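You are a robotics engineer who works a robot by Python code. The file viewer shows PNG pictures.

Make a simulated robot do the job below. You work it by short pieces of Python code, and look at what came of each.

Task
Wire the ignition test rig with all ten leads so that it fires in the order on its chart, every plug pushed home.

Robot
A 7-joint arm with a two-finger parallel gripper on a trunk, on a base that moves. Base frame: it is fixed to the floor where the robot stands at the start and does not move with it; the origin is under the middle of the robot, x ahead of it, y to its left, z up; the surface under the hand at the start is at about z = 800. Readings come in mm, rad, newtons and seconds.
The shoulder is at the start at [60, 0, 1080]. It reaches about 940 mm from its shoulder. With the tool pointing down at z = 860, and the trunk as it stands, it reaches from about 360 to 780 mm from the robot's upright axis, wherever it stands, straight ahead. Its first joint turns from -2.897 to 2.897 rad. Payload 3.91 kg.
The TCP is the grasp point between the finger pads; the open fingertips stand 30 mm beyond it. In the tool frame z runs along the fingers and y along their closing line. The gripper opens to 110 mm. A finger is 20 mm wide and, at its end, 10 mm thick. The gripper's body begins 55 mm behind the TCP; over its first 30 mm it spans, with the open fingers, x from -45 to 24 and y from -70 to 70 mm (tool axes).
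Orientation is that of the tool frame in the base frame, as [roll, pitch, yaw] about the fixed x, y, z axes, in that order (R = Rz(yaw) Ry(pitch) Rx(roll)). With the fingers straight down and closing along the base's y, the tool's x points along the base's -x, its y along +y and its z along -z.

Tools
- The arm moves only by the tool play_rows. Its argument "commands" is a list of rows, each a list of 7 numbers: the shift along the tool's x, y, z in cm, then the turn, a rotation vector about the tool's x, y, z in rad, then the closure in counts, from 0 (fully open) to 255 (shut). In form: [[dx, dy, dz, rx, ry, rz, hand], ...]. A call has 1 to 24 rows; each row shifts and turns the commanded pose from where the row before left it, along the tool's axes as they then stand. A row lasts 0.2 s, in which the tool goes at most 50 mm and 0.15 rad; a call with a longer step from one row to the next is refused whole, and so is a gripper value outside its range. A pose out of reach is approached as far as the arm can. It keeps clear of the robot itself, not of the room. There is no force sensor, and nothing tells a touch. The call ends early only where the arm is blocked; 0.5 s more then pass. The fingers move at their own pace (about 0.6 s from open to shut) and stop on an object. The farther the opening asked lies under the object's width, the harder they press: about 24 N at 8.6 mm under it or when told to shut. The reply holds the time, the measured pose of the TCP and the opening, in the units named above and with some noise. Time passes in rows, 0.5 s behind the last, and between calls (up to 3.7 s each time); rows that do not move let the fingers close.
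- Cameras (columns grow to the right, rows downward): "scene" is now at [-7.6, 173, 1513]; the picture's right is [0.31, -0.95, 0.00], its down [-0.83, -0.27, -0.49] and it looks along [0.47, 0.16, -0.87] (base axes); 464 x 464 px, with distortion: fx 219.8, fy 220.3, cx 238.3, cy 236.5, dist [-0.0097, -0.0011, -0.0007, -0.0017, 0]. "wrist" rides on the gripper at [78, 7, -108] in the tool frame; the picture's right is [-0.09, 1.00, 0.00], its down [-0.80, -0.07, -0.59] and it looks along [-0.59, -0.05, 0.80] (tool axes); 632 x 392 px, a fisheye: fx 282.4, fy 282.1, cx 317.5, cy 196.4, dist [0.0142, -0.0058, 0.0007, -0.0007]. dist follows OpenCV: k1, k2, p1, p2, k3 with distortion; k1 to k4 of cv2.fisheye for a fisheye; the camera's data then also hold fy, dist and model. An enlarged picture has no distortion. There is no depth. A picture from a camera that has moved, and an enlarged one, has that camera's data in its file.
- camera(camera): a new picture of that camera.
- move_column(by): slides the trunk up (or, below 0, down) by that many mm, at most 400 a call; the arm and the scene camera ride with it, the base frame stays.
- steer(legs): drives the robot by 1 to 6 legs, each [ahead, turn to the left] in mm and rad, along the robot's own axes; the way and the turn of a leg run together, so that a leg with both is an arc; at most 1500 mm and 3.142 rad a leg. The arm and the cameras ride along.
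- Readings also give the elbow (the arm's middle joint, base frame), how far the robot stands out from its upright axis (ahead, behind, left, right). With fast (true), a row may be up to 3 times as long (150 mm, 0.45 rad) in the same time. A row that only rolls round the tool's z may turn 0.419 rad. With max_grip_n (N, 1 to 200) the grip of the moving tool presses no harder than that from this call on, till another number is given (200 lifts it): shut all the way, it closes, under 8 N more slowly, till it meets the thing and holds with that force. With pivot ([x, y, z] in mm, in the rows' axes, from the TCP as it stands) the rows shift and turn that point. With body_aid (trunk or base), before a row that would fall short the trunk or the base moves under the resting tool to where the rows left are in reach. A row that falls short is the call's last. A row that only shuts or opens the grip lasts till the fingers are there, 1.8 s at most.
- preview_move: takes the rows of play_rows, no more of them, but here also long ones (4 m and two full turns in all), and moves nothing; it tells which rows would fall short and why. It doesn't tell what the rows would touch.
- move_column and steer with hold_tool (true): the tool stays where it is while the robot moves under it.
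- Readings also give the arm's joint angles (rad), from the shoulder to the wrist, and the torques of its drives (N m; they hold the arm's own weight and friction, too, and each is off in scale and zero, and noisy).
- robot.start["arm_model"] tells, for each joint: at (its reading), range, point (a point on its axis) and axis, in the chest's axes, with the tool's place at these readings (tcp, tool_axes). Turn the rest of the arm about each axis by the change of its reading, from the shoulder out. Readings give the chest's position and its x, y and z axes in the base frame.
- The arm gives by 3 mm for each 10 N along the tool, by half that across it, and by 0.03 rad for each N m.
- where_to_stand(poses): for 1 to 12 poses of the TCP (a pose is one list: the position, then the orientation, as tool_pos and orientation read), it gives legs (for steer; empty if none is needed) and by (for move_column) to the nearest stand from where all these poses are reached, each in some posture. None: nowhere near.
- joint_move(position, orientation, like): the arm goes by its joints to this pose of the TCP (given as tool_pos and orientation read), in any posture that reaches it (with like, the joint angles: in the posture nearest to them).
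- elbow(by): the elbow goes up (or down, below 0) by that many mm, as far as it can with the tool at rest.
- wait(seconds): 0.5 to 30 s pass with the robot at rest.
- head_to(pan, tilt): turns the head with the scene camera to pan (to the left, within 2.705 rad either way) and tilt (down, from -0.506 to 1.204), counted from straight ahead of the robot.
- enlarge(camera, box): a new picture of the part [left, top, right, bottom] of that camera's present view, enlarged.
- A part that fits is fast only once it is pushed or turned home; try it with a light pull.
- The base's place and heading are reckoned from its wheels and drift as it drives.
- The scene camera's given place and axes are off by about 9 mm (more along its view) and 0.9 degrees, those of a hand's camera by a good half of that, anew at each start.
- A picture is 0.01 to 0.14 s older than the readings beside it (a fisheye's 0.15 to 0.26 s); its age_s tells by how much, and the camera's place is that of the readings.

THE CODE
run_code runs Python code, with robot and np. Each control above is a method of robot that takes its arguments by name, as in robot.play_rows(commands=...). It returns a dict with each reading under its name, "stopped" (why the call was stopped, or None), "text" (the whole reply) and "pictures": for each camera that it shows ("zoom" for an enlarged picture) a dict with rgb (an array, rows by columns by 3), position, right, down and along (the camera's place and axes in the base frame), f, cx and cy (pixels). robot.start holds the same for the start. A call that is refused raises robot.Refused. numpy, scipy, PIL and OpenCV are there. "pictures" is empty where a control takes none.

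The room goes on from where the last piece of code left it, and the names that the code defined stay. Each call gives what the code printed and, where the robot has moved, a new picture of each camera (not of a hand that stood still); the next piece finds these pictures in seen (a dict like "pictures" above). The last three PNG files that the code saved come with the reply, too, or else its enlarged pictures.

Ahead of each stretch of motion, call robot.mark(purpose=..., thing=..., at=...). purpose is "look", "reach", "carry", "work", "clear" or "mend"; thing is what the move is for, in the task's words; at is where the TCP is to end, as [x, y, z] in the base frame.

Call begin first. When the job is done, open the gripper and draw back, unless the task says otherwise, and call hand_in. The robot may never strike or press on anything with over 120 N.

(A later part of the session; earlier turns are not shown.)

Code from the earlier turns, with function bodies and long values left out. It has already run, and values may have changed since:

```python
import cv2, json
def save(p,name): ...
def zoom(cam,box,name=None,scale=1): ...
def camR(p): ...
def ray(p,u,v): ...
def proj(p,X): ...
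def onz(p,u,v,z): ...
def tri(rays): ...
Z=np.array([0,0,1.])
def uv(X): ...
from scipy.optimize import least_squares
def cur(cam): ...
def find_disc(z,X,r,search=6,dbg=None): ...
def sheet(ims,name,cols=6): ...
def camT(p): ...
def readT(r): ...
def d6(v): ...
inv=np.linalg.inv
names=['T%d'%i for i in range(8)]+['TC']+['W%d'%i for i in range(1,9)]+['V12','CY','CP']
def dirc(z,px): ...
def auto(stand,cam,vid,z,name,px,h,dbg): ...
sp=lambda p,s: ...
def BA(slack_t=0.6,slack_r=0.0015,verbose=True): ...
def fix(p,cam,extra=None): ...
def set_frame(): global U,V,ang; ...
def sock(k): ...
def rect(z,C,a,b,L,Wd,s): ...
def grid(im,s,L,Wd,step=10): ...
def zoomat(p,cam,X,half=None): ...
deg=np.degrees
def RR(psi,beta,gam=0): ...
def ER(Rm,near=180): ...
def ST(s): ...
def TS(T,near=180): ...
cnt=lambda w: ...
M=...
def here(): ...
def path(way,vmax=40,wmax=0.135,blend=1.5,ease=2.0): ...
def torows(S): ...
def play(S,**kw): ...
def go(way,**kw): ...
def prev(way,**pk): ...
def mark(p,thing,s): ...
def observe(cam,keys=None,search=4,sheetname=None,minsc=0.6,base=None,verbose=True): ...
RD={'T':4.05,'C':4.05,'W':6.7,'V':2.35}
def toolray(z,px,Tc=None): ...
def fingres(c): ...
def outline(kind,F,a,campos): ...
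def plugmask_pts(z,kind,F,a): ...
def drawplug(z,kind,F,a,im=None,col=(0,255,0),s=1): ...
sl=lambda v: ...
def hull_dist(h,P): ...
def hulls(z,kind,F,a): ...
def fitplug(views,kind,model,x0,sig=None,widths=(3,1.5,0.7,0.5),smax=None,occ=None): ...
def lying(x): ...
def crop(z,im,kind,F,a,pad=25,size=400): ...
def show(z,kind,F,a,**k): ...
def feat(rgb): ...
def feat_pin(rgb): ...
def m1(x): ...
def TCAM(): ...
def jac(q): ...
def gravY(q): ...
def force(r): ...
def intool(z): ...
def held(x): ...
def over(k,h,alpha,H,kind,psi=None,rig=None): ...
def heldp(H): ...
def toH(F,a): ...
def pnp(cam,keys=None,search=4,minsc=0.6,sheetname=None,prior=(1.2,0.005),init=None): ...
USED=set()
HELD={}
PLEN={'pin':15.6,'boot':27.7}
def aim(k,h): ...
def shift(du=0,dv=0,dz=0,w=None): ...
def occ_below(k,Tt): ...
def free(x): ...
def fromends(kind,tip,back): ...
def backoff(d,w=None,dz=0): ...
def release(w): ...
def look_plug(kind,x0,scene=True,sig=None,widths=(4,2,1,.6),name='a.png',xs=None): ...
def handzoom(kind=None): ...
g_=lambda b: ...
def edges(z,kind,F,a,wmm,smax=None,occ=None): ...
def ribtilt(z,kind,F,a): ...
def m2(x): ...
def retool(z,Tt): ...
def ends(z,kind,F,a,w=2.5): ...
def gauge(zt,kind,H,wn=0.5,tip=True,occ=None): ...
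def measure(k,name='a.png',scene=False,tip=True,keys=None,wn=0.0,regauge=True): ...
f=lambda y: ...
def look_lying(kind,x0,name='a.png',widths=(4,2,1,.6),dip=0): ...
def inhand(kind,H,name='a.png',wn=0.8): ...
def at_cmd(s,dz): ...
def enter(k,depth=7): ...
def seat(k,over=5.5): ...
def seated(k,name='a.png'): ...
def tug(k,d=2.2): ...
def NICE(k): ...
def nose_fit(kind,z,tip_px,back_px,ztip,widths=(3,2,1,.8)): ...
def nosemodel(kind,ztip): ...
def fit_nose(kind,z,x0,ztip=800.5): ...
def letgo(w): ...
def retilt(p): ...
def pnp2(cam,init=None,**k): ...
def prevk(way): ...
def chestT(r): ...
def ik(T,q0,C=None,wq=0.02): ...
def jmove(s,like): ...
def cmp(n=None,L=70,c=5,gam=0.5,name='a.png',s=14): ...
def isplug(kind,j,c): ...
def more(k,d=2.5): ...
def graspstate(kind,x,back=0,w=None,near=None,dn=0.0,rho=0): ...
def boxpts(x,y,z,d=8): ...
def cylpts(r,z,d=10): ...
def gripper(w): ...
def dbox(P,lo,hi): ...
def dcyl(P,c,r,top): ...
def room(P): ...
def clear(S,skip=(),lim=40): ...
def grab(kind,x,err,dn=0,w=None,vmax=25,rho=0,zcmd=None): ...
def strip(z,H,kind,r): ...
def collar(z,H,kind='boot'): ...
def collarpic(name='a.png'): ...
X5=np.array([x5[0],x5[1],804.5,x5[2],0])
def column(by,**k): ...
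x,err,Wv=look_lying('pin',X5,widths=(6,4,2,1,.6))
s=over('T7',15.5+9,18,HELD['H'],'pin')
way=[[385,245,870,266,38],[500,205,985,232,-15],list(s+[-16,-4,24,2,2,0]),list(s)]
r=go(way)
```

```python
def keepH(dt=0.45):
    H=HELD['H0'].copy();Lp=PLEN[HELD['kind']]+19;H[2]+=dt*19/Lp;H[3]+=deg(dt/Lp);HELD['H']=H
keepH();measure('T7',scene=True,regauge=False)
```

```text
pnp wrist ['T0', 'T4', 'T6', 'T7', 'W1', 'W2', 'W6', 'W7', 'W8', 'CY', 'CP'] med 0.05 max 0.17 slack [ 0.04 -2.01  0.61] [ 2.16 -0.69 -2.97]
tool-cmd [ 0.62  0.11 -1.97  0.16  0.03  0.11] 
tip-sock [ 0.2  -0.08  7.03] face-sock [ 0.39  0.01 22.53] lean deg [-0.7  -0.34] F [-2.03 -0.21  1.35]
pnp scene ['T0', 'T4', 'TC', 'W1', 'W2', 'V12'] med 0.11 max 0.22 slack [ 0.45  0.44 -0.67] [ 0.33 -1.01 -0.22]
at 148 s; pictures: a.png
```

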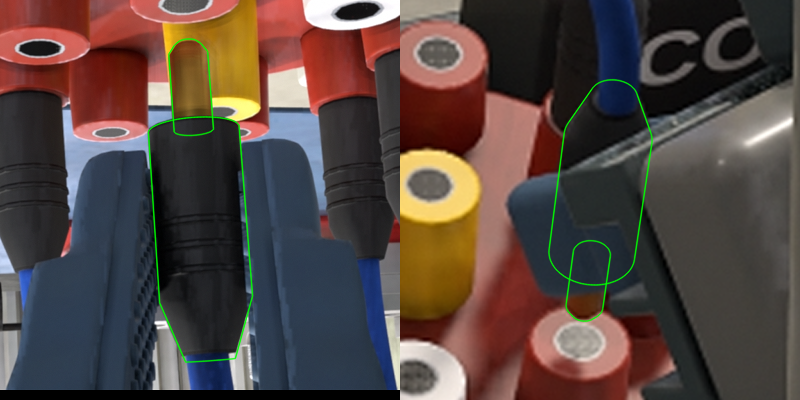

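```python
def plugin(k,depth=7,over=7,lim=0.0,d=2.2):
    if not enter(k,depth): print('DID NOT ENTER');return False
    g=seat(k,over);print('gap',g)
    if g>lim: g=more(k,2.5);print('gap',g)
    if g>lim: print('NOT HOME');return False
    g2=tug(k,d);print('gap after pull',g2);return g2<lim+0.15
print(plugin('T7'))
```

```text
rows 6 cmd [619.4  219.33 933.01 198.   -45.94  -0.47] meas-cmd [-0.14 -0.29  1.32  0.11 -0.24  0.21] w 14.1 q [ 0.2   0.77 -0.39  2.12 -1.14 -0.87  0.52] chest z 1162.6
pnp wrist ['T0', 'T6', 'W1', 'W2', 'W6', 'W7', 'W8', 'CY', 'CP'] med 0.05 max 0.34 slack [0.06 0.77 0.58] [ 6.06  1.71 -0.8 ]
tool-cmd [ 0.08 -0.04  1.1   0.17 -0.01  0.13] 
tip-sock [-0.52 -0.15 -3.93] face-sock [-0.54 -0.15 11.57] lean deg [ 0.05 -0.01] F [ 0.87 -0.24  3.58]
rows 4 cmd [619.4  219.33 917.51 198.   -45.94  -0.47] meas-cmd [-0.97 -0.21  6.88  0.3  -0.93  0.25] w 14.1 q [ 0.2   0.8  -0.38  2.12 -1.11 -0.89  0.49] chest z 1163.2
slip 0.19
pnp wrist ['T0', 'T6', 'W1', 'W2', 'W6', 'W7', 'W8', 'CY', 'CP'] med 0.08 max 0.23 slack [-0.31 -1.55 -0.01] [ 3.97 -0.51 -2.57]
tool-cmd [-0.09  0.    4.9   0.24 -0.73  0.34] 
tip-sock [ -0.33  -0.09 -15.8 ] face-sock [-0.55 -0.1  -0.3 ] lean deg [0.79 0.02] F [-1.15  0.26 17.32]
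gap -0.3030505877921996
rows 2 cmd [619.4  219.33 926.59 198.   -45.94  -0.47] meas-cmd [ 1.06 -1.57 -2.29  0.06  0.1   0.09] w 14.1 q [ 0.2   0.79 -0.38  2.12 -1.12 -0.87  0.51] chest z 1161.9
slip -0.01
pnp wrist ['T0', 'T6', 'W1', 'W2', 'W6', 'W7', 'W8', 'CY', 'CP'] med 0.06 max 0.28 slack [ 0.14 -1.81 -0.76] [-4.48  2.23 -3.18]
tool-cmd [ 0.16  0.02 -4.13  0.17 -0.09  0.16] 
tip-sock [ -0.4   -0.09 -15.77] face-sock [-0.43 -0.08 -0.27] lean deg [ 0.13 -0.02] F [ 1.93 -1.76 -5.86]
gap after pull -0.2688605032395799
True
at 151 s; pictures: scene, wrist, a.png
```

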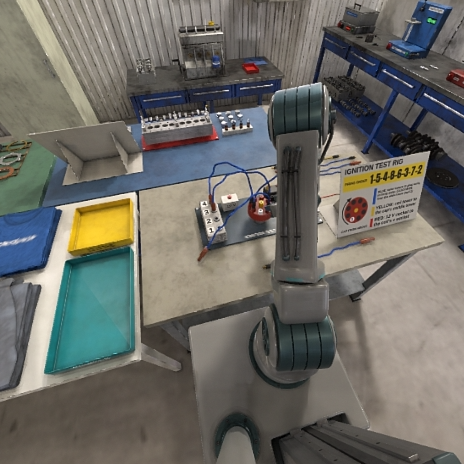

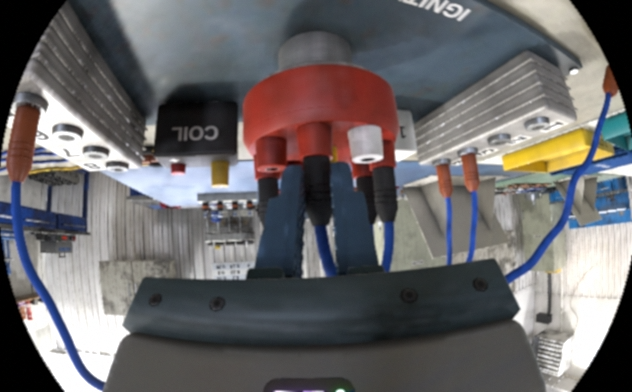

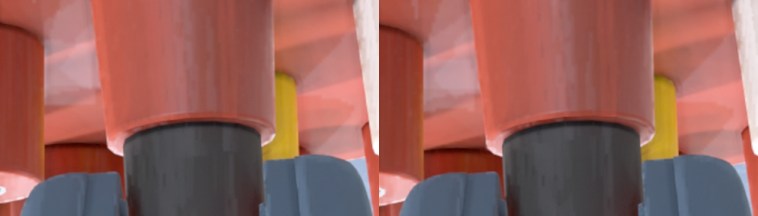

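```python
Sv,xs=pnp('scene',search=4);SS=xs
zb=fix(zoomat(Sv,'scene',onz(Sv,203,255,820),24),'scene',xs)
c=nose_fit('boot',Sv,(198,261),(208,247),801);print(c)
BP=fit_nose('boot',zb,c[0],801);save(show(zb,'boot',*free(BP),pad=100),'a.png')
g=graspstate('boot',BP,dn=-3,near=130);gh=graspstate('boot',BP,back=55,near=130);print(g)
way=[list(backoff(55,23)),[490,230,985,185,-32,0,30],[455,400,960,140,-10,0,38],list(gh+[-8,6,20,0,0,0,0]),list(gh)]
w2=over('W2',27.6+9,-70,[14,-.3,3,0,0],'boot')
clear(path(way));prev(way);prevk(way+[g,g+[10,0,80,0,0,0,0],w2+[-20,0,25,0,0,0],w2,w2-[0,0,47,0,0,0]])
```

```text
pnp scene ['T0', 'T4', 'TC', 'W2', 'V12'] med 0.06 max 0.18 slack [ 0.28  0.17 -0.7 ] [ 0.11 -0.85 -0.01]
[array([530.47, 530.85, 815.84, 120.05,  32.48]), array([536.67, 530.69, 806.52, 131.32,  11.51])]
plug [528.08 531.79 820.22 112.47  44.07] (282, 0.09094070480297373, 0.7730496453900709)
[532.72 520.56 827.8  112.47   0.93  -0.    38.  ]
clearances {'fingers-cap': (33, 0), 'fingers-towers': (17, 0), 'fingers-plugs': (0, 0), 'fingers-bankL': (36, 16)}
17 every row is in reach
every row is in reach
at 151 s; pictures: scene, wrist, a.png
```

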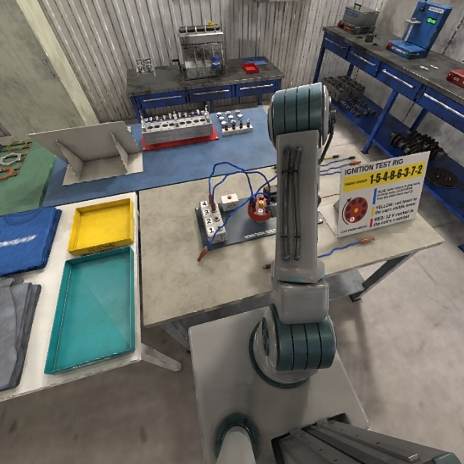

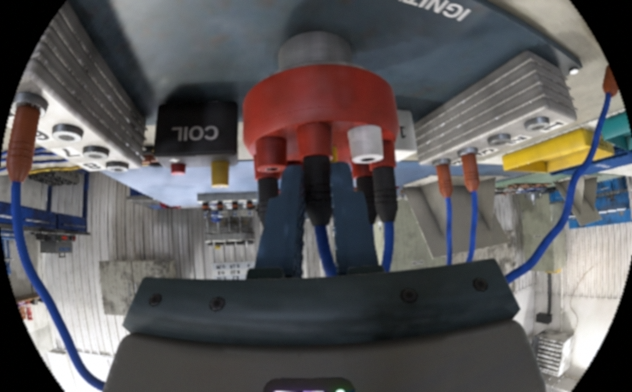

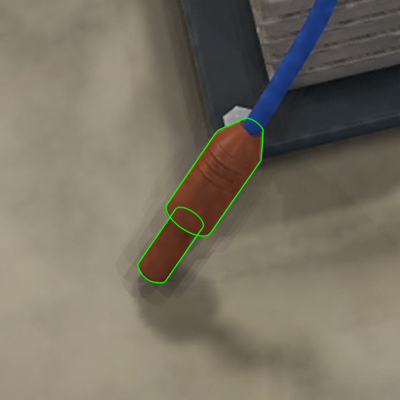

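```python
mark('clear','black plug in its tower',backoff(55));letgo(23)
mark('reach','boot of the fourth blue lead',gh)
r=go(way);print(r['t'])
x,err=look_plug('boot',BP,scene=False,sig=[6,6,3,9,4])
```

```text
rows 2 cmd [619.4  219.33 924.39 198.   -45.94  -0.47] meas-cmd [-0.63 -1.43  1.21  0.01  0.39  0.12] w 22.9 q [ 0.2   0.79 -0.38  2.12 -1.13 -0.87  0.51] chest z 1163.4
rows 17 cmd [532.26 521.67 884.95 112.47   0.93  -0.  ] meas-cmd [ 0.13 -1.57 -1.45 -0.02 -0.13  0.09] w 37.9 q [-0.27  0.72  0.07  2.01 -0.08  0.41  1.55] chest z 1164.5
155.9
plug [528.3  528.08 821.35 110.4   45.8 ] (298, 0.05086474993299908, 0.9026845637583892) tool-cmd [-0.12 -1.67 -0.51 -0.04 -0.13  0.11]
at 156 s; pictures: scene, wrist, a.png
```

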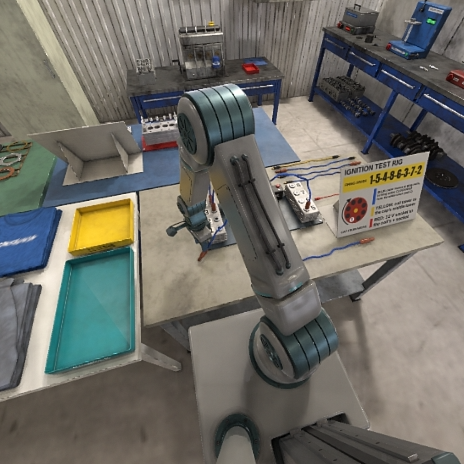

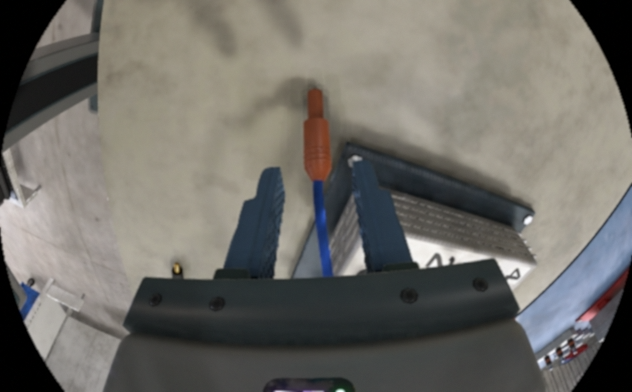

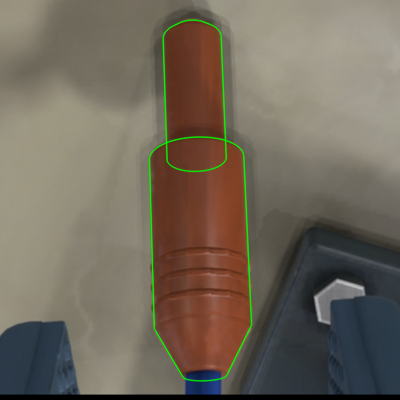

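```python
x[4]=45.2
r=grab('boot',x,err*[.6,.6,1,0,0,0],dn=-3)
inhand('boot',[14,0,3,0,0],wn=0.6,name=None)
assert 16.5<r['width']<19.5 and abs(HELD['H'][2]-3)<3.5
s=over('W2',27.6+9,-68,HELD['H'],'boot');s[:2]-=[0.5,1.5]
way=[[545,505,915,110,-15],[610,455,962,112,-38],list(s+[-8,2,18,0,0,0]),list(s)]
clear(path(way,vmax=30))
mark('carry','boot of the fourth blue lead to well 2',s)
r=go(way,vmax=30)
measure('W2',scene=True,wn=0.3);cmp(L=90,c=6,s=11,name='b.png')
```

```text
rows 6 cmd [532.55 517.84 829.68 110.4   -0.2    0.  ] meas-cmd [-0.67 -0.57  0.32 -0.24  0.2   0.21] w 17.8 q [-0.3   0.85  0.03  1.99 -0.07  0.31  1.58] chest z 1164.5
F [-1.99 -1.49  0.59]
in hand [14.8  -0.18  2.55 -0.29  0.26] tip n 2.41 left [-0.  0.] (0.08140503094452098, 0.6862068965517242)
clearances {'fingers-table': (38, 0), 'fingers-bankL': (26, 2), 'fingers-plugs': (29, 10)}
rows 11 cmd [659.71 431.9  926.97 112.   -44.71   0.26] meas-cmd [-0.78 -0.91  0.46  0.15  0.13  0.05] w 17.8 q [-0.85  1.01 -0.62  1.7  -0.45  0.64  2.  ] chest z 1164.2
pnp wrist ['T0', 'W1', 'W2'] med 0.00 max 0.00 slack [ 2.15 -2.77 -1.11] [ 3.37 -0.37 -4.74]
in hand [14.9  -0.28  3.15  0.6   0.47] tip n 3.44 left [0. 0.] (0.09908930575733892, 0.6598360655737705)
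tool-cmd [ 0.65  1.91 -1.14  0.13  0.2   0.25] 
tip-sock [-0.48  1.43  7.75] face-sock [-0.26  0.95 35.38] lean deg [-0.44  1.  ] F [-1.1  -0.83  0.28]
pnp scene ['T0', 'T4', 'TC', 'W1', 'W2', 'W7', 'W8', 'V12', 'CP'] med 0.06 max 0.23 slack [ 0.36  0.31 -0.51] [ 0.23 -1.    0.3 ]
at 160 s; pictures: scene, wrist, a.png, b.png
```

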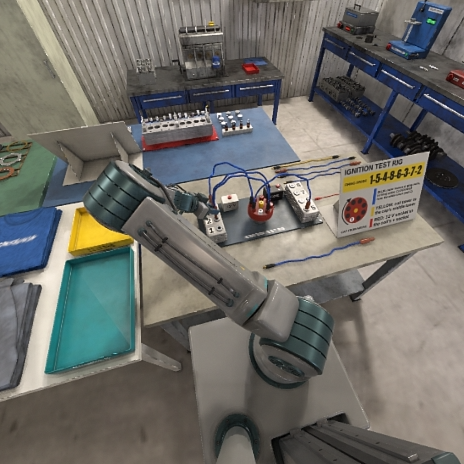

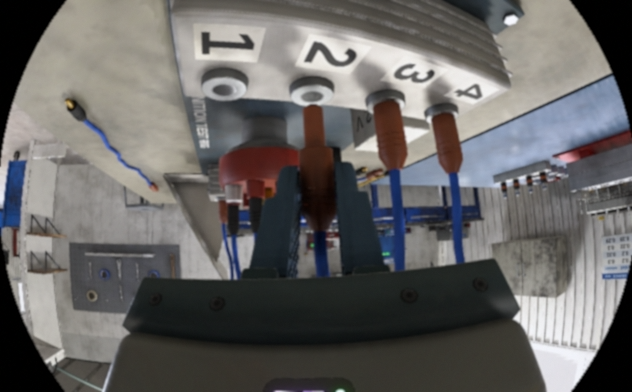

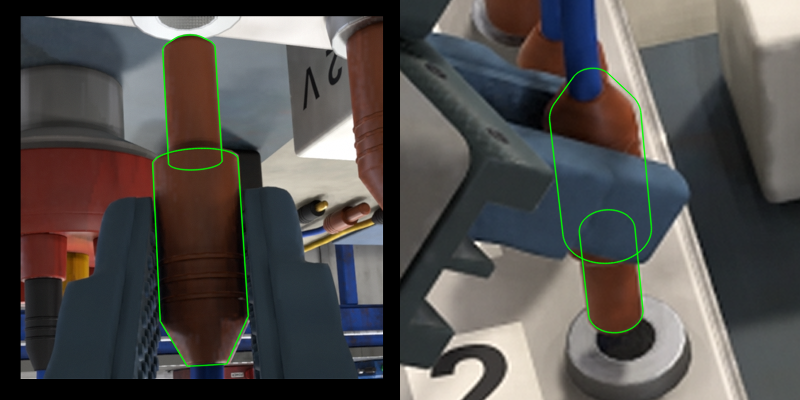

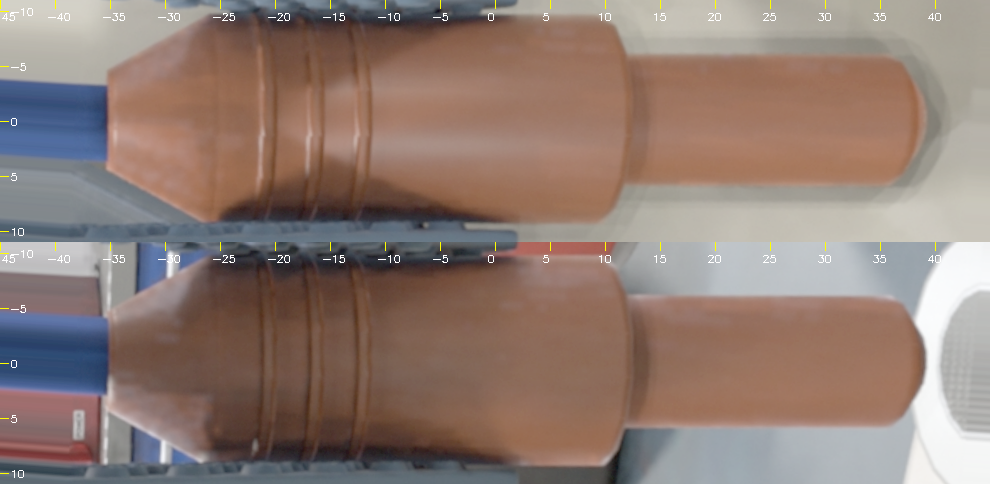

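```python
SEATED={'T2','W4','T5','W3','T1','W5','T7'}
KIND=lambda k:'boot' if k[0]=='W' else('ban' if k in('V12','CP') else 'pin')
def plug_obs(z,k,widths):
    kind=KIND(k);F0=sock(k)-0.15*Z;C=F0+20*Z;v=C-z['position'];v/=np.linalg.norm(v);e2=np.cross(v,Z);e2/=np.linalg.norm(e2);e1=np.cross(e2,v);y=np.zeros(2)
    mod=lambda y:(F0+y[0]*e1+y[1]*e2,-Z)
    for w in widths:
        E,ppm=edges(z,kind,*mod(y),w);P=E[1]
        if len(P)<40: return None
        f=lambda y:hull_dist(hulls(z,kind,*mod(y))[1],P)/ppm
        s=least_squares(f,y,loss='cauchy',f_scale=max(.08,.15*w));y=s.x
    e=np.abs(f(y));J=s.jac[e<0.2]
    if (e<0.2).sum()<45 or (e<0.2).mean()<0.5 or np.linalg.eigvalsh(J.T@J)[0]<2.0: return None
    return C,proj(z,C+y[0]*e1+y[1]*e2)[0]
def pnp(cam,keys=None,search=4,minsc=0.6,sheetname=None,prior=(1.2,0.005),init=None,plugs=True):
    p=cur(cam);init=np.zeros(6) if init is None else init;pf=fix(p,cam,init);W,Hh=(632,392) if cam=='wrist' else (464,464);obs=[];dbg=[]
    for k in keys or [n for n in names if n not in USED or(plugs and cam=='wrist' and n in SEATED)]:
        X=sock(k)+(20*Z if k in USED else 0);c=proj(pf,X)[0];cc=(X-pf['position'])@camR(pf)
        if cc[2]<0.35*np.linalg.norm(cc) or not(8<c[0]<W-8 and 8<c[1]<Hh-8): continue
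        if k in USED:
            z=zoomat(pf,cam,X,58);o=plug_obs(fix(z,cam,init),k,(3.5,1.5,.6) if search>4 else (1.2,.6))
            if o: obs.append((k.lower(),o[0],dirc(z,o[1]),np.hypot(0.5/z['f'],0.15/np.linalg.norm(cc))))
            continue
        z=zoomat(pf,cam,X);zf=fix(z,cam,init);rd=RD[k[0] if k!='CP' else 'V'];o=find_disc(zf,X,rd,search,dbg);ok=o[3]>minsc and abs(o[2]-rd)<0.3
        cv2.putText(dbg[-1],k+('' if ok else ' x'),(3,14),0,0.5,(255,255,0) if ok else (255,0,0),1)
        if ok: obs.append((k,X,dirc(z,o[0]),np.hypot(0.3/z['f'],0.04/np.linalg.norm(cc))))
    if sheetname and dbg: sheet([cv2.resize(d,(80,80)) for d in dbg],sheetname,10)
    Tb=camT(fix(p,cam));pr=np.r_[[prior[0]]*3,[prior[1]]*3]
    def res(x,raw=False,coarse=False):
        Mi=inv(Tb@d6(x));o=[]
        for k,X,d,sg in obs:
            P=Mi[:3,:3]@X+Mi[:3,3];n=np.linalg.norm(P);o.append(P-n*d if raw else (P/n-d)/(0.003 if coarse else sg))
        if raw:return np.linalg.norm(o,axis=1) if o else np.zeros(1)
        e=np.concatenate(o) if o else np.zeros(0)
        return np.r_[e if coarse else np.sign(e)*3*np.sqrt(np.log1p((e/3)**2)),(x-init)/pr]
    f=least_squares(lambda x:res(x,coarse=True),init,x_scale='jac',loss='soft_l1');f=least_squares(res,f.x,x_scale='jac');e=res(f.x,True)
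    print('pnp',cam,[o[0] for o in obs],'med %.2f max %.2f'%(np.median(e),e.max()),'slack',f.x[:3],f.x[3:]*1000)
    return fix(p,cam,f.x),f.x
measure('W2',regauge=False,name=None)
```

```text
pnp wrist ['T0', 't1', 't7', 'W1', 'W2', 'w3', 'w4'] med 0.07 max 0.18 slack [ 2.09 -2.86 -1.07] [ 2.92 -0.21 -4.53]
tool-cmd [ 0.64  1.86 -1.17  0.13  0.17  0.24] 
tip-sock [-0.47  1.37  7.72] face-sock [-0.27  0.9  35.35] lean deg [-0.42  0.98] F [-1.1  -0.83  0.28]
at 160 s; pictures: 2207_zoom.png, 2208_zoom.png, 2209_zoom.png
```

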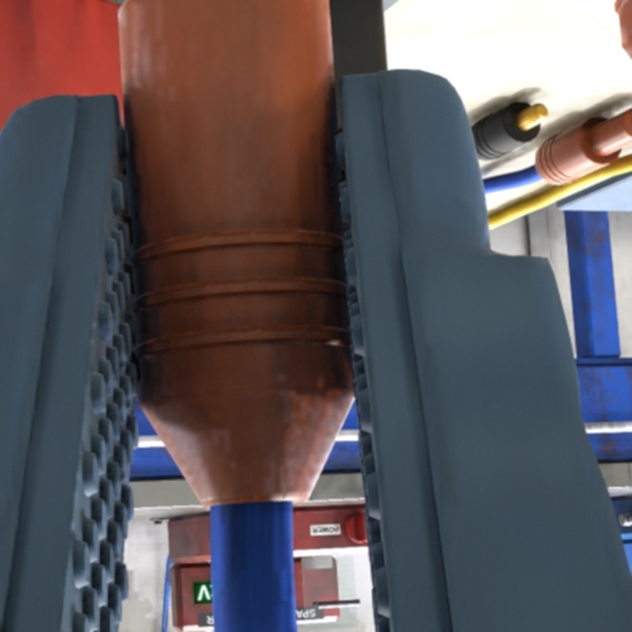

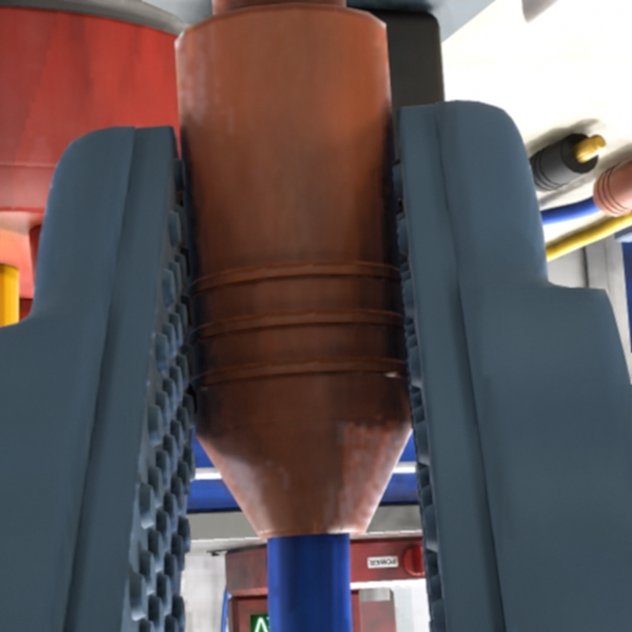

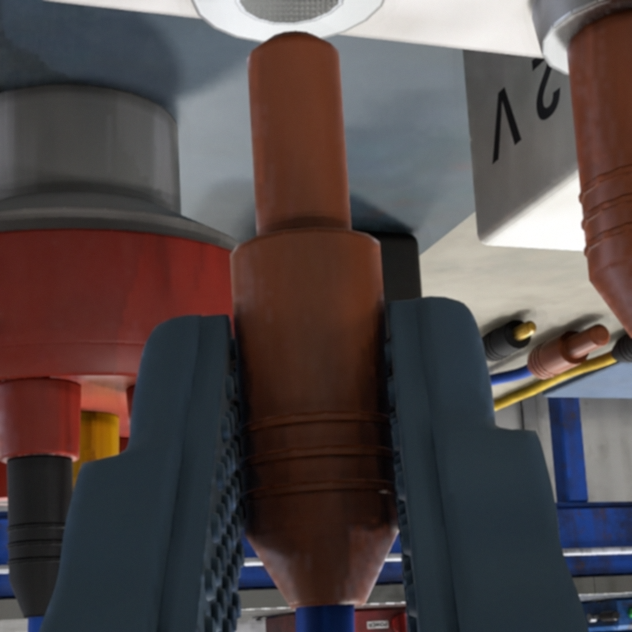

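```python
retilt(-0.2)
print(plugin('W2',9,11,lim=0.15,d=2.3))
```

```text
rows 6 cmd [660.09 430.71 910.27 112.   -44.97   0.23] meas-cmd [-0.57 -1.16  2.3   0.2  -0.52  0.07] w 17.8 q [-0.85  1.05 -0.63  1.68 -0.44  0.63  2.02] chest z 1164.2
pnp wrist ['T0', 't1', 't7', 'W1', 'w3', 'w4'] med 0.16 max 0.24 slack [ 1.25 -0.26 -3.14] [ 5.49  1.36 -3.63]
tool-cmd [ 0.54  2.52  1.08  0.08 -0.33  0.31] 
tip-sock [-0.01  0.29 -6.78] face-sock [-0.07  0.53 20.86] lean deg [ 0.13 -0.49] F [-2.77 -3.52  1.62]
rows 7 cmd [660.09 430.71 880.63 112.   -44.97   0.23] meas-cmd [-0.29 -2.57 11.61 -0.19 -0.98 -0.05] w 18.0 q [-0.85  1.1  -0.63  1.66 -0.43  0.61  2.05] chest z 1163.0
slip -0.17
pnp wrist ['t1', 't7', 'W1'] med 0.06 max 0.06 slack [ 0.49 -1.13 -2.03] [ 4.8   3.73 -4.18]
tool-cmd [ 0.36  1.86  9.42  0.   -0.59  0.15] 
tip-sock [ -0.01  -0.49 -27.93] face-sock [-0.18 -0.17 -0.29] lean deg [ 0.37 -0.67] F [-1.76 -3.77 26.33]
gap -0.29334068213165665
rows 2 cmd [660.09 430.71 893.52 112.   -44.97   0.23] meas-cmd [ 0.24 -0.79 -0.53 -0.01 -0.29  0.4 ] w 17.9 q [-0.85  1.09 -0.62  1.67 -0.43  0.61  2.03] chest z 1163.2
slip -0.29
pnp wrist ['t1', 't7', 'W1', 'w3', 'w5'] med 0.27 max 1.38 slack [ 1.79 -4.   -2.55] [-2.04 -4.48 -3.07]
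tool-cmd [ 0.61  2.23 -3.75 -0.23 -0.42  0.51] 
tip-sock [ -0.03  -0.1  -27.9 ] face-sock [-0.02  0.21 -0.26] lean deg [-0.03 -0.65] F [-0.13 -3.77 -5.66]
gap after pull -0.26278752361213265
True
at 164 s; pictures: scene, wrist, a.png
```

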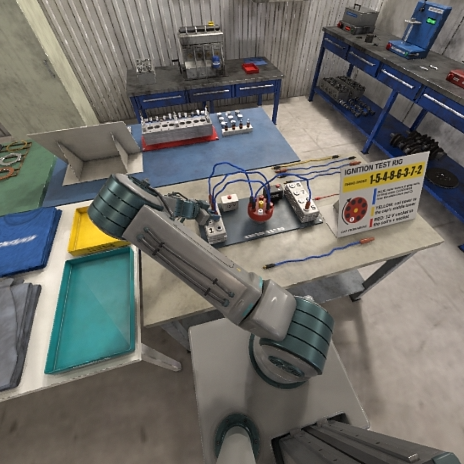

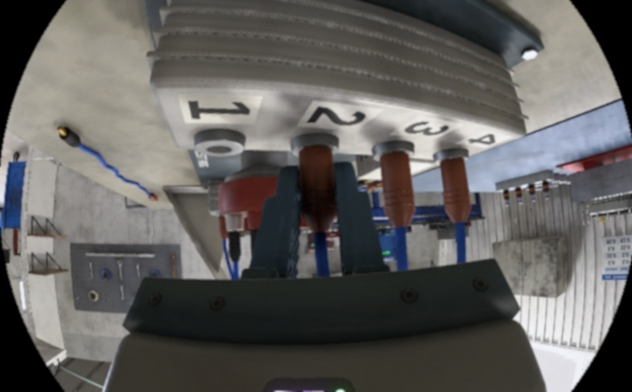

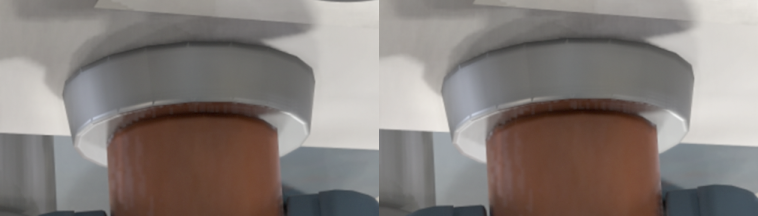

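```python
SEATED.add('W2')
X3=np.array([414.8,289.8,804.5,89.9,0]);g=graspstate('pin',X3,near=90,dn=1.5);gh=g.copy();gh[2]=868
way=[list(backoff(55,27)),[540,470,975,103,-20,0,30],[440,340,920,92,25,0,30],list(gh)]
clear(path(way));prev(way+[list(g)])
mark('clear','boot in well 2',backoff(55));letgo(27)
mark('reach','black plug of the fifth blue lead',gh)
r=go(way);print(r['t'])
x,err,Wv=look_lying('pin',X3,widths=(6,4,2,1,.6))
```

```text
clearances {'fingers-bankL': (22, 0), 'fingers-towers': (17, 0), 'fingers-plugs': (0, 0)}
17 every row is in reach
rows 2 cmd [660.09 430.71 891.22 112.   -44.97   0.23] meas-cmd [-1.23 -0.45  0.    0.02 -0.12  0.32] w 26.7 q [-0.85  1.09 -0.62  1.67 -0.43  0.61  2.03] chest z 1163.7
rows 16 cmd [414.78 277.8  868.    89.9   45.    -0.  ] meas-cmd [-1.43  0.4   1.2  -0.12  0.03  0.19] w 32.1 q [0.96 0.92 0.31 2.09 0.46 0.77 0.42] chest z 1163.0
168.7
plug [413.49 291.1  806.79  89.99   0.  ] (145, 0.040906730073223256, 0.8413793103448276) [ 0. -0.] tool-cmd [-1.53  0.62  1.76 -0.16 -0.08  0.17]
at 169 s; pictures: scene, wrist, a.png
```

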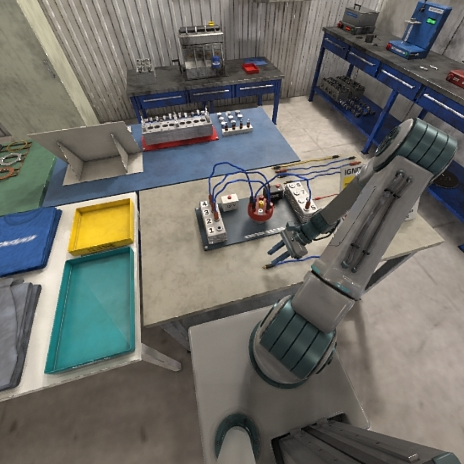

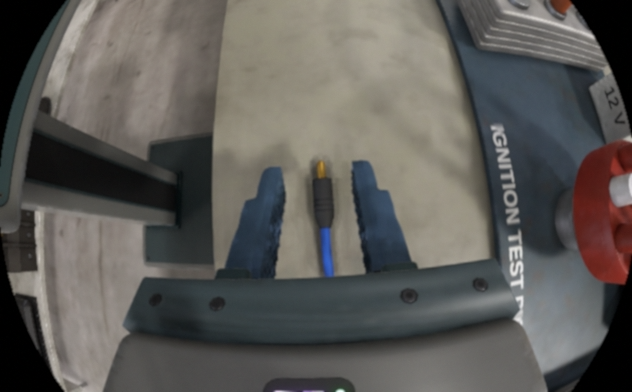

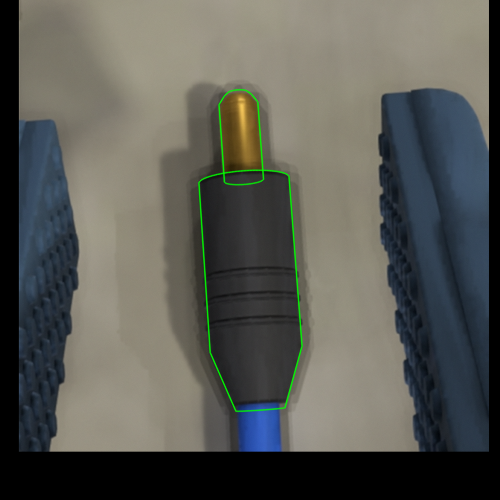

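```python
r=grab('pin',x,err,dn=1.5,w=27,zcmd=807.6)
inhand('pin',[12,0,-1.5,0,0],name=None)
assert 13<r['width']<15.5 and abs(HELD['H'][2]+1.5)<2.5
keepH()
s=over('T0',15.5+9,-20,HELD['H'],'pin')
way=[[416,300,870,92,35],[425,385,965,110,-15],[530,320,985,148,-40],list(s+[-20,7,20,-2,1,0]),list(s)]
clear(path(way));prev(way)
mark('carry','black plug of the fifth blue lead to the white tower',s)
r=go(way);print(r['t'])
measure('T0',scene=True,regauge=False);cmp(name='b.png')
```

```text
rows 6 cmd [415.02 278.48 807.6   89.99  45.     0.  ] meas-cmd [-0.28 -0.52  0.6  -0.19  0.03  0.15] w 14.4 q [0.94 1.08 0.29 2.02 0.46 0.7  0.37] chest z 1163.0
F [-1.47  1.84  0.8 ]
in hand [12.25  0.09 -2.06 -0.2   0.68] tip n -2.11 left [-0. -0.] (0.11529451276113181, 0.5828877005347594)
clearances {'fingers-table': (10, 0), 'fingers-plugs': (10, 19), 'fingers-towers': (30, 19)}
20 every row is in reach
rows 20 cmd [619.21 252.67 947.49 160.   -45.54   0.68] meas-cmd [-0.7   1.45  0.61  0.03 -0.01  0.02] w 14.4 q [-0.74  1.09 -1.1   2.3  -0.61 -0.79  1.32] chest z 1161.7
175.0
pnp wrist ['T0', 't1', 't2', 't7', 'W1', 'w2', 'w3', 'W6', 'W7', 'W8', 'V12'] med 0.13 max 0.50 slack [ 1.52 -1.23 -0.42] [ 4.05  2.89 -1.42]
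tool-cmd [-1.29  2.23 -0.32  0.01  0.08  0.05] 
tip-sock [-1.33  2.22  8.68] face-sock [-1.31  2.23 24.18] lean deg [-0.09 -0.02] F [ 0.73 -0.78 -0.97]
pnp scene ['W8'] med 0.00 max 0.00 slack [-0.02  0.    0.01] [-0.08 -0.37 -0.07]
at 176 s; pictures: scene, wrist, a.png, b.png
```

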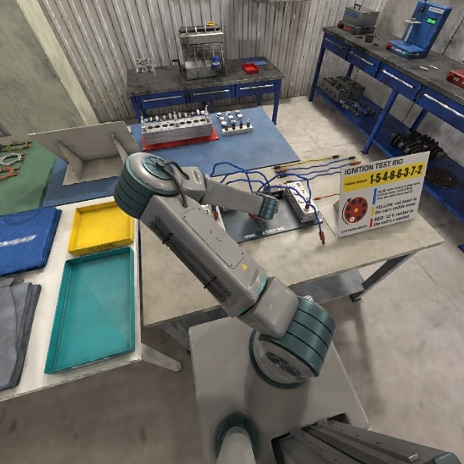

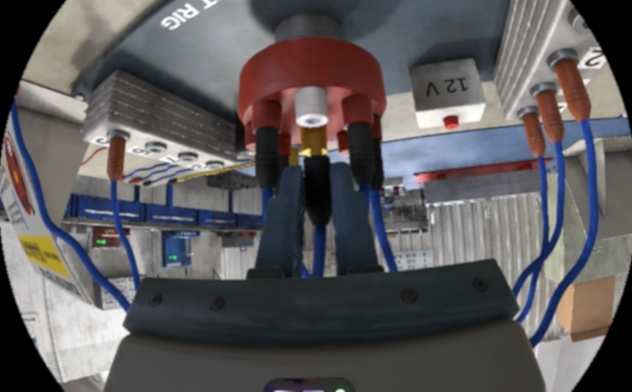

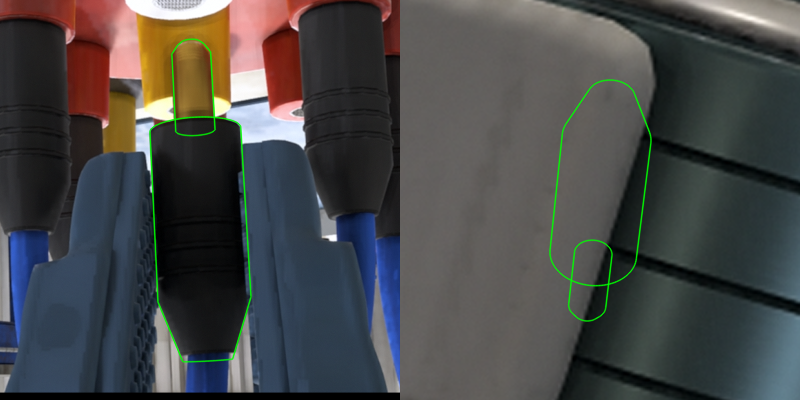

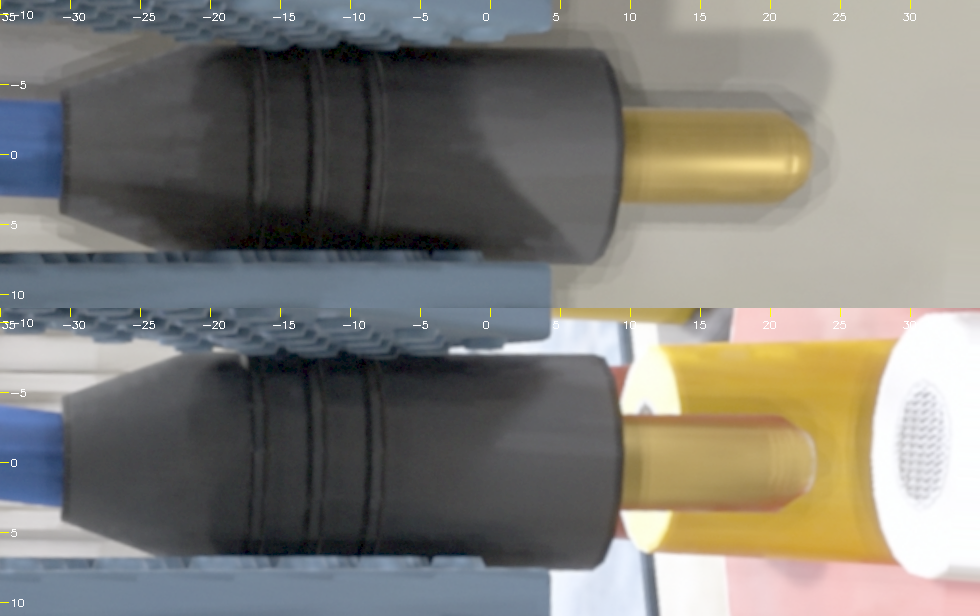

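```python
HELD['H'][1]=0.0;HELD['H'][4]=0.2
clear([at_cmd(aim('T0',0),-16)+[0,0,0,0,0,0,15]])
print(plugin('T0'))
```

```text
clearances {'fingers-cap': (23, 0), 'fingers-towers': (5, 0), 'fingers-plugs': (4, 0)}
rows 6 cmd [620.49 250.43 931.81 160.   -45.62   0.15] meas-cmd [-2.53  0.07  1.32 -0.06  0.25  0.03] w 14.4 q [-0.72  1.12 -1.07  2.29 -0.57 -0.82  1.31] chest z 1161.7
pnp wrist ['t1', 't2', 't7', 'W1', 'w2', 'w3', 'W6', 'W7', 'W8', 'V12'] med 0.11 max 0.46 slack [0.52 1.07 0.29] [-0.41 -0.42  0.53]
tool-cmd [-1.7   2.39  2.7  -0.04  0.09  0.02] 
tip-sock [-0.41  0.18 -3.98] face-sock [-0.41  0.17 11.52] lean deg [-0.    0.03] F [-1.95  1.08  2.76]
rows 4 cmd [620.49 250.43 916.31 160.   -45.62   0.15] meas-cmd [-2.76  0.11  8.39  0.02 -0.73 -0.22] w 14.4 q [-0.71  1.15 -1.05  2.28 -0.52 -0.84  1.29] chest z 1161.8
slip 0.02
pnp wrist ['t1', 't2', 't7', 'W1', 'w2', 'w3', 'W6', 'W7', 'W8', 'V12'] med 0.09 max 0.78 slack [-0.45  0.31 -0.78] [10.88 -1.52 -4.44]
tool-cmd [-1.82  2.39  6.78 -0.05 -0.16 -0.02] 
tip-sock [ -0.41   0.15 -15.41] face-sock [-0.47  0.16  0.09] lean deg [ 0.25 -0.02] F [-3.79  2.94 19.27]
gap 0.08511400661075186
rows 1 cmd [620.49 250.43 913.81 160.   -45.62   0.15] meas-cmd [-2.89  0.17 10.75  0.06 -0.9  -0.26] w 14.4 q [-0.71  1.16 -1.05  2.29 -0.51 -0.85  1.29] chest z 1161.8
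slip 0.04
pnp wrist ['t1', 't2', 't7', 'W1', 'w2', 'w3', 'W6', 'W7', 'W8', 'V12'] med 0.09 max 0.81 slack [ 0.77 -1.1   0.19] [ 6.7   0.5  -2.05]
tool-cmd [-1.96  2.38  9.2   0.07 -0.67 -0.15] 
tip-sock [ -0.3    0.12 -15.52] face-sock [-0.51  0.14 -0.02] lean deg [ 0.77 -0.07] F [-3.84  2.79 23.89]
gap -0.021266245132665063
rows 2 cmd [620.49 250.43 925.52 160.   -45.62   0.15] meas-cmd [-0.91  2.29 -0.06 -0.14  0.42  0.11] w 14.4 q [-0.71  1.15 -1.06  2.28 -0.55 -0.83  1.31] chest z 1162.9
slip -0.05
pnp wrist ['t1', 't2', 't7', 'W1', 'w2', 'w4', 'w5', 'W6', 'W7', 'W8', 'V12'] med 0.09 max 0.98 slack [ 0.21 -1.56  0.24] [ 1.45  0.24 -3.07]
tool-cmd [-1.54  2.34 -2.3   0.01  0.65  0.07] 
tip-sock [ -0.51   0.2  -15.3 ] face-sock [-0.37  0.15  0.19] lean deg [-0.54  0.17] F [-3.26  0.32 -3.91]
gap after pull 0.1946685614824446
False
at 180 s; pictures: scene, wrist, a.png
```

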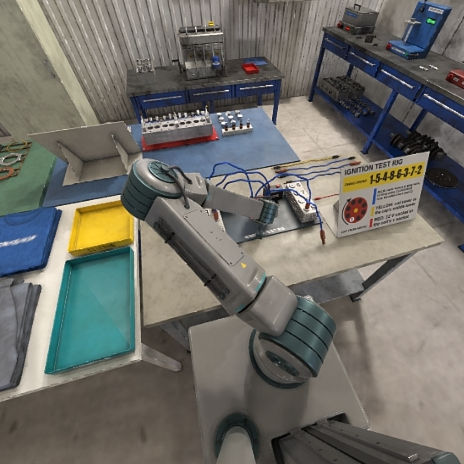

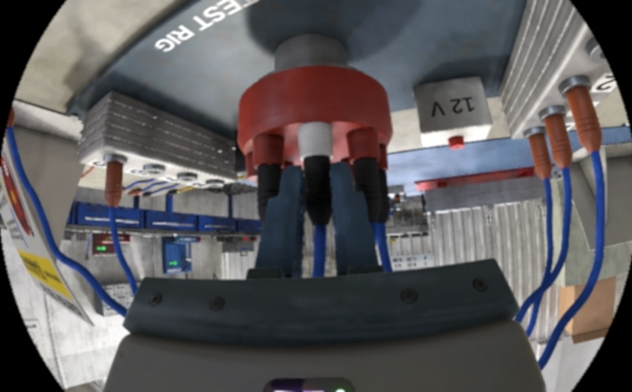

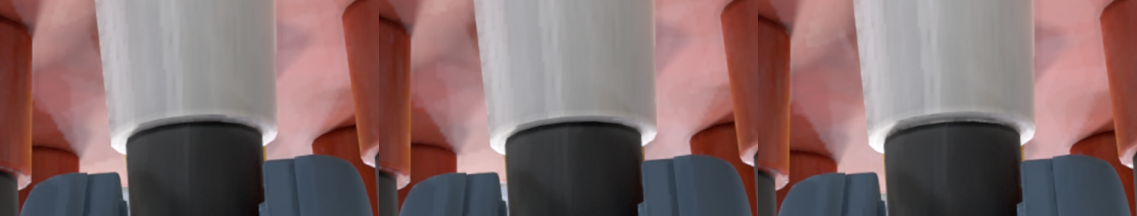

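```python
SEATED.add('T0')
Sv,xs=pnp('scene',search=4,init=SS);SS=xs
zb=fix(zoomat(Sv,'scene',onz(Sv,322,237,820),24),'scene',xs)
c=nose_fit('boot',Sv,(324,245),(321,231),801);print(c)
BP=fit_nose('boot',zb,c[0],801);save(show(zb,'boot',*free(BP),pad=130),'a.png')
for rho in(0,30,45,55):
    g=graspstate('boot',BP,dn=-3,rho=rho,near=200);gh=graspstate('boot',BP,back=55,rho=rho,near=200);print(rho,g);clear([g,gh])
```

```text
pnp scene ['W8', 'CP'] med 0.05 max 0.05 slack [ 0.32  0.16 -0.63] [-0.1  -0.83 -0.08]
[array([ 460.4 ,   16.75,  824.09, -157.17,   56.67]), array([472.81,   3.01, 803.23, 163.45,   4.63])]
plug [ 465.98   13.35  824.72 -160.8    59.11] (272, 0.04127558807308633, 0.8860294117647058)
0 [475.2   16.56 835.19 199.2  -14.11   0.    38.  ]
clearances {'fingers-table': (34, 0), 'body-chart': (29, 0)}
30 [475.37  15.03 835.4  172.84 -17.61  14.87  38.  ]
clearances {'fingers-table': (26, 0)}
45 [475.19  14.31 835.64 158.57 -22.07  21.28  38.  ]
clearances {'fingers-table': (23, 0)}
55 [474.97  13.88 835.85 148.41 -26.06  24.87  38.  ]
clearances {'fingers-table': (21, 0)}
at 180 s; pictures: a.png
```

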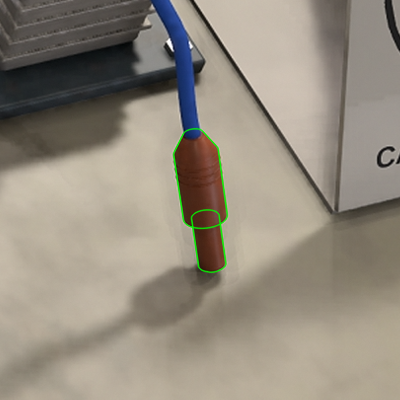

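```python
g=graspstate('boot',BP,dn=-3,near=200);gh=graspstate('boot',BP,back=55,near=200)
way=[list(backoff(60,22)),[480,250,985,165,-38,0,30],[425,100,945,190,-22,0,38],list(gh)]
w1=over('W1',27.6+9,-100,[14,-.3,3,0,0],'boot')
clear(path(way));prev(way);prevk(way+[g,[470,40,930,195,-25],[430,220,970,160,-40],[480,400,970,115,-45],w1+[-20,0,25,0,0,0],w1,w1-[0,0,47,0,0,0]])
mark('clear','black plug in the white tower',backoff(55));letgo(21)
mark('reach','boot of the fifth blue lead',gh)
r=go(way);print(r['t'])
x,err=look_plug('boot',BP,scene=False,sig=[6,6,3,9,4])
```

```text
clearances {'fingers-cap': (32, 0), 'fingers-towers': (15, 0), 'fingers-plugs': (0, 0)}
14 would fall short: row 5, 6 (row 5: joint 4 at its end (1 is at the shoulder); short by 22.0 mm and 0.035 rad; another posture of the arm reaches the last pose; with body_aid the robot looks for a place from which the rows are in reach)
would fall short: row 2, 3, 7, 8, 9, 10, 11 (row 2: joint 4 at its end (1 is at the shoulder); short by 41.0 mm and 0.052 rad; another posture of the arm reaches the last pose; with body_aid the robot looks for a place from which the rows are in reach)
rows 2 cmd [620.49 250.43 923.32 160.   -45.62   0.15] meas-cmd [-0.67 -0.2   0.47  0.04  0.07 -0.13] w 21.1 q [-0.71  1.15 -1.06  2.28 -0.55 -0.84  1.31] chest z 1163.4
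STOP t: 181.8
tool_pos: [421.5, 372.5, 1001.1]
orientation: [3.139, 0.706, 3.099]
width: 29.0
joint angles: [-0.766, 0.927, -1.223, 2.56, -0.792, -0.934, 1.182]
joint torques: [0.15, -11.54, -6.02, -2.52, 0.62, -0.26, 0.08]
elbow: [207.0, 635.1, 1378.6]
out of reach, approached as far as the arm can: row 5 (row 5: joint 4 at its end (1 is at the shoulder); short by 20.0 mm and 0.035 rad)
joints allow a turn about the tool's z of: [5.061, -5.061]
trunk travel left (down, up): [-608.0, 2.0]
robot x, y, heading: [-55.1, 381.8, 0.224]
stands out: [492.0, 256.0, 272.0, 258.0]
chest position: [-52.8, 382.7, 1163.3]
chest axes: [[0.9755, 0.2202, -0.0001], [-0.2202, 0.9755, -0.0002], [0.0001, 0.0002, 1.0]]
head pan, tilt: [-0.251, 0.949]
rows 14 cmd [460.11  11.31 890.07 199.2  -14.11   0.  ] meas-cmd [ 58.18 241.71  88.2  -35.66 -26.34  -0.11] w 29.0 q [-0.77  0.93 -1.22  2.56 -0.79 -0.93  1.18] chest z 1163.3
181.8
plug [ 462.41   10.79  825.32 -161.34   59.92] (7, 0.6111408467539746, 0.2857142857142857) tool-cmd [ 57.33 242.41  88.6  -35.76 -26.55  -0.07]
at 182 s; pictures: scene, wrist, a.png
```

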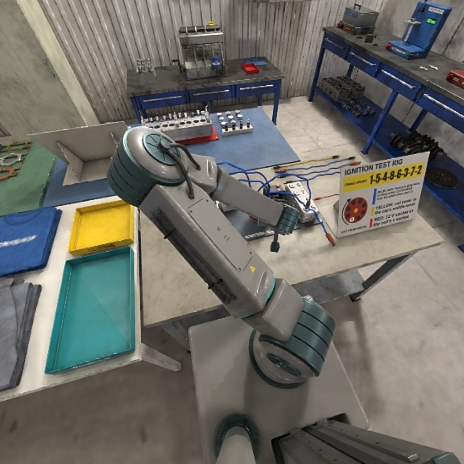

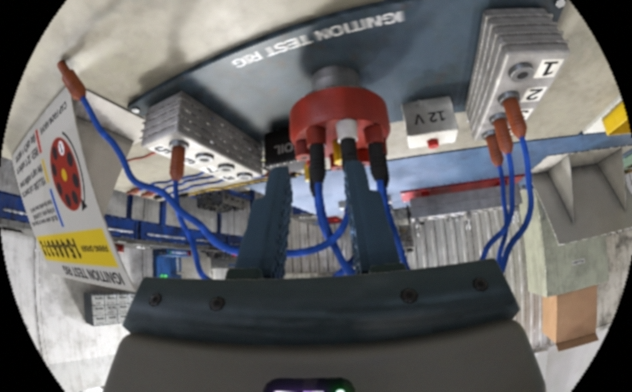

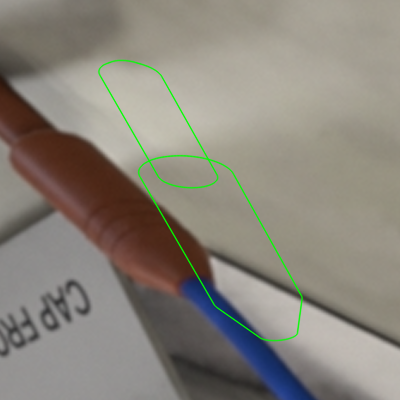

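```python
def resync(r=None):
    r=r or M['last'];M['T']=readT(r);M['psi']=TS(M['T'],M['psi'])[3];M['w']=r['width']
M['psi']=165;resync();print(here())
def go(way,**kw):
    pk={k:kw.pop(k) for k in list(kw) if k in('vmax','wmax','blend','ease')};S=path(way,**pk)
    P=S if len(S)<=24 else S[np.round(np.linspace(0,len(S)-1,24)).astype(int)]
    t=robot.preview_move(commands=torows(P))['text']
    if 'every row is in reach' not in t: raise RuntimeError(t)
    r=play(S,**kw)
    if r['stopped'] or 'short' in r['text']: raise RuntimeError('stopped')
    return r
Wv,xw=pnp2('wrist');Sv=fix(cur('scene'),'scene',SS)
tip,e1=tri([ray(Wv,61,63),ray(Sv,334,245)]);back,e2=tri([ray(Wv,82,97),ray(Sv,326,232)]);print(uv(tip),uv(back),e1,e2)
x0=fromends('boot',tip,back);C=(tip+back)/2
za=fix(zoomat(Wv,'wrist',C,30),'wrist',xw);zb=fix(zoomat(Sv,'scene',C,30),'scene',SS)
BP,e=fitplug([za,zb],'boot',free,x0,widths=(6,3,1.5,.8));print(x0,BP,e)
save(np.hstack([show(za,'boot',*free(BP),pad=80),show(zb,'boot',*free(BP),pad=130)]),'a.png')
zs=zoom('scene',[240,150,370,280],'b.png',1.5)
```

```text
[518.28 253.01 978.27 163.54 -40.45  -0.11]
pnp wrist ['t0', 't1', 'T4', 'T6', 't7', 'W1', 'w2', 'w3', 'w4', 'w5', 'W6', 'W7', 'W8', 'V12'] med 0.15 max 0.84 slack [ 0.18 -1.41 -0.5 ] [ 1.66  2.26 -1.6 ]
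[435.02 -31.91 800.1 ] [472.98   3.89 852.25] [0.19792155119876512, 0.19792155119838828] [3.8911210176484565, 3.8911210176483633]
[ 449.24  -18.5   819.64 -136.68   44.98] [ 448.55  -19.37  819.37 -137.33   44.56] (646, 0.09004570917719953, 0.7894736842105263)
at 182 s; pictures: a.png, b.png
```

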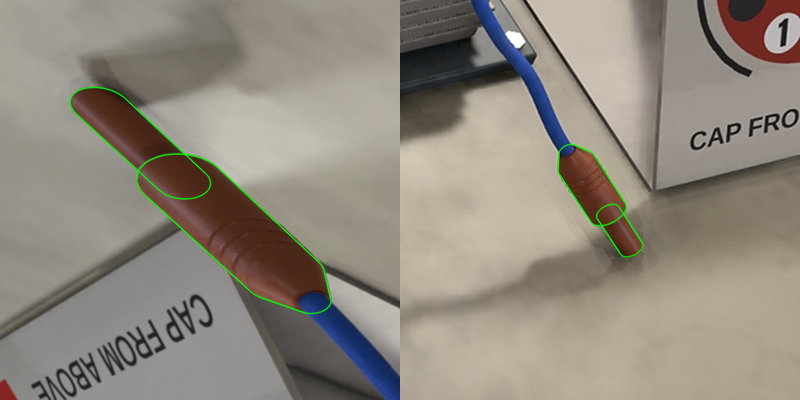

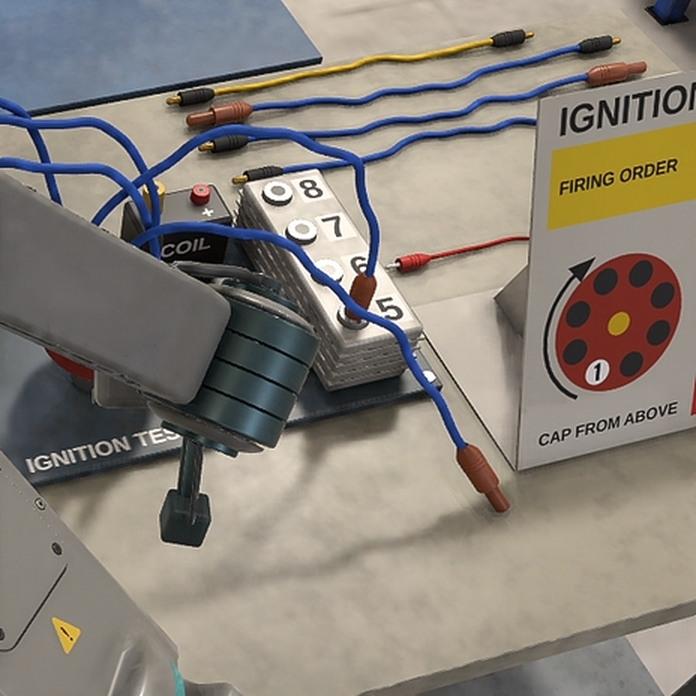

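```python
for rho in(0,20,35):
    g=graspstate('boot',BP,dn=-3,rho=rho,near=200,w=34);gh=graspstate('boot',BP,back=55,rho=rho,near=200,w=34);print(rho,g);clear([g,gh],lim=50)
RHO=20;g=graspstate('boot',BP,dn=-3,rho=RHO,near=200,w=34);gh=graspstate('boot',BP,back=55,rho=RHO,near=200,w=34)
way=[[470,170,970,178,-20,0,30],[425,40,930,200,-8,8,34],list(gh)]
w1=over('W1',27.6+9,-100,[14,-.3,3,0,0],'boot')
carry=[[460,15,925,200,-8,8],[430,210,965,155,-15],[495,385,968,105,-35],list(w1+[-20,-3,25,2,0,0]),list(w1)]
clear(path(way));prev(way);prevk(way+[g]+carry+[w1-[0,0,47,0,0,0]]);clear([w1,w1-[0,0,37,0,0,0]])
```

```text
0 [457.43 -11.18 827.06 222.67   0.44   0.    34.  ]
clearances {'fingers-chart': (24, 0), 'fingers-table': (28, 0), 'body-chart': (12, 0)}
20 [458.03 -12.02 827.19 208.34  -1.34  14.1   34.  ]
clearances {'fingers-chart': (27, 0), 'fingers-table': (22, 0), 'body-chart': (34, 0)}
35 [458.32 -12.7  827.45 196.5   -5.25  24.12  34.  ]
clearances {'fingers-chart': (29, 0), 'fingers-table': (17, 0)}
clearances {}
11 every row is in reach
every row is in reach
clearances {'fingers-plugs': (17, 1), 'fingers-bankL': (11, 1), 'fingers-towers': (7, 1), 'body-plugs': (34, 1)}
at 182 s; pictures: scene, wrist
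```

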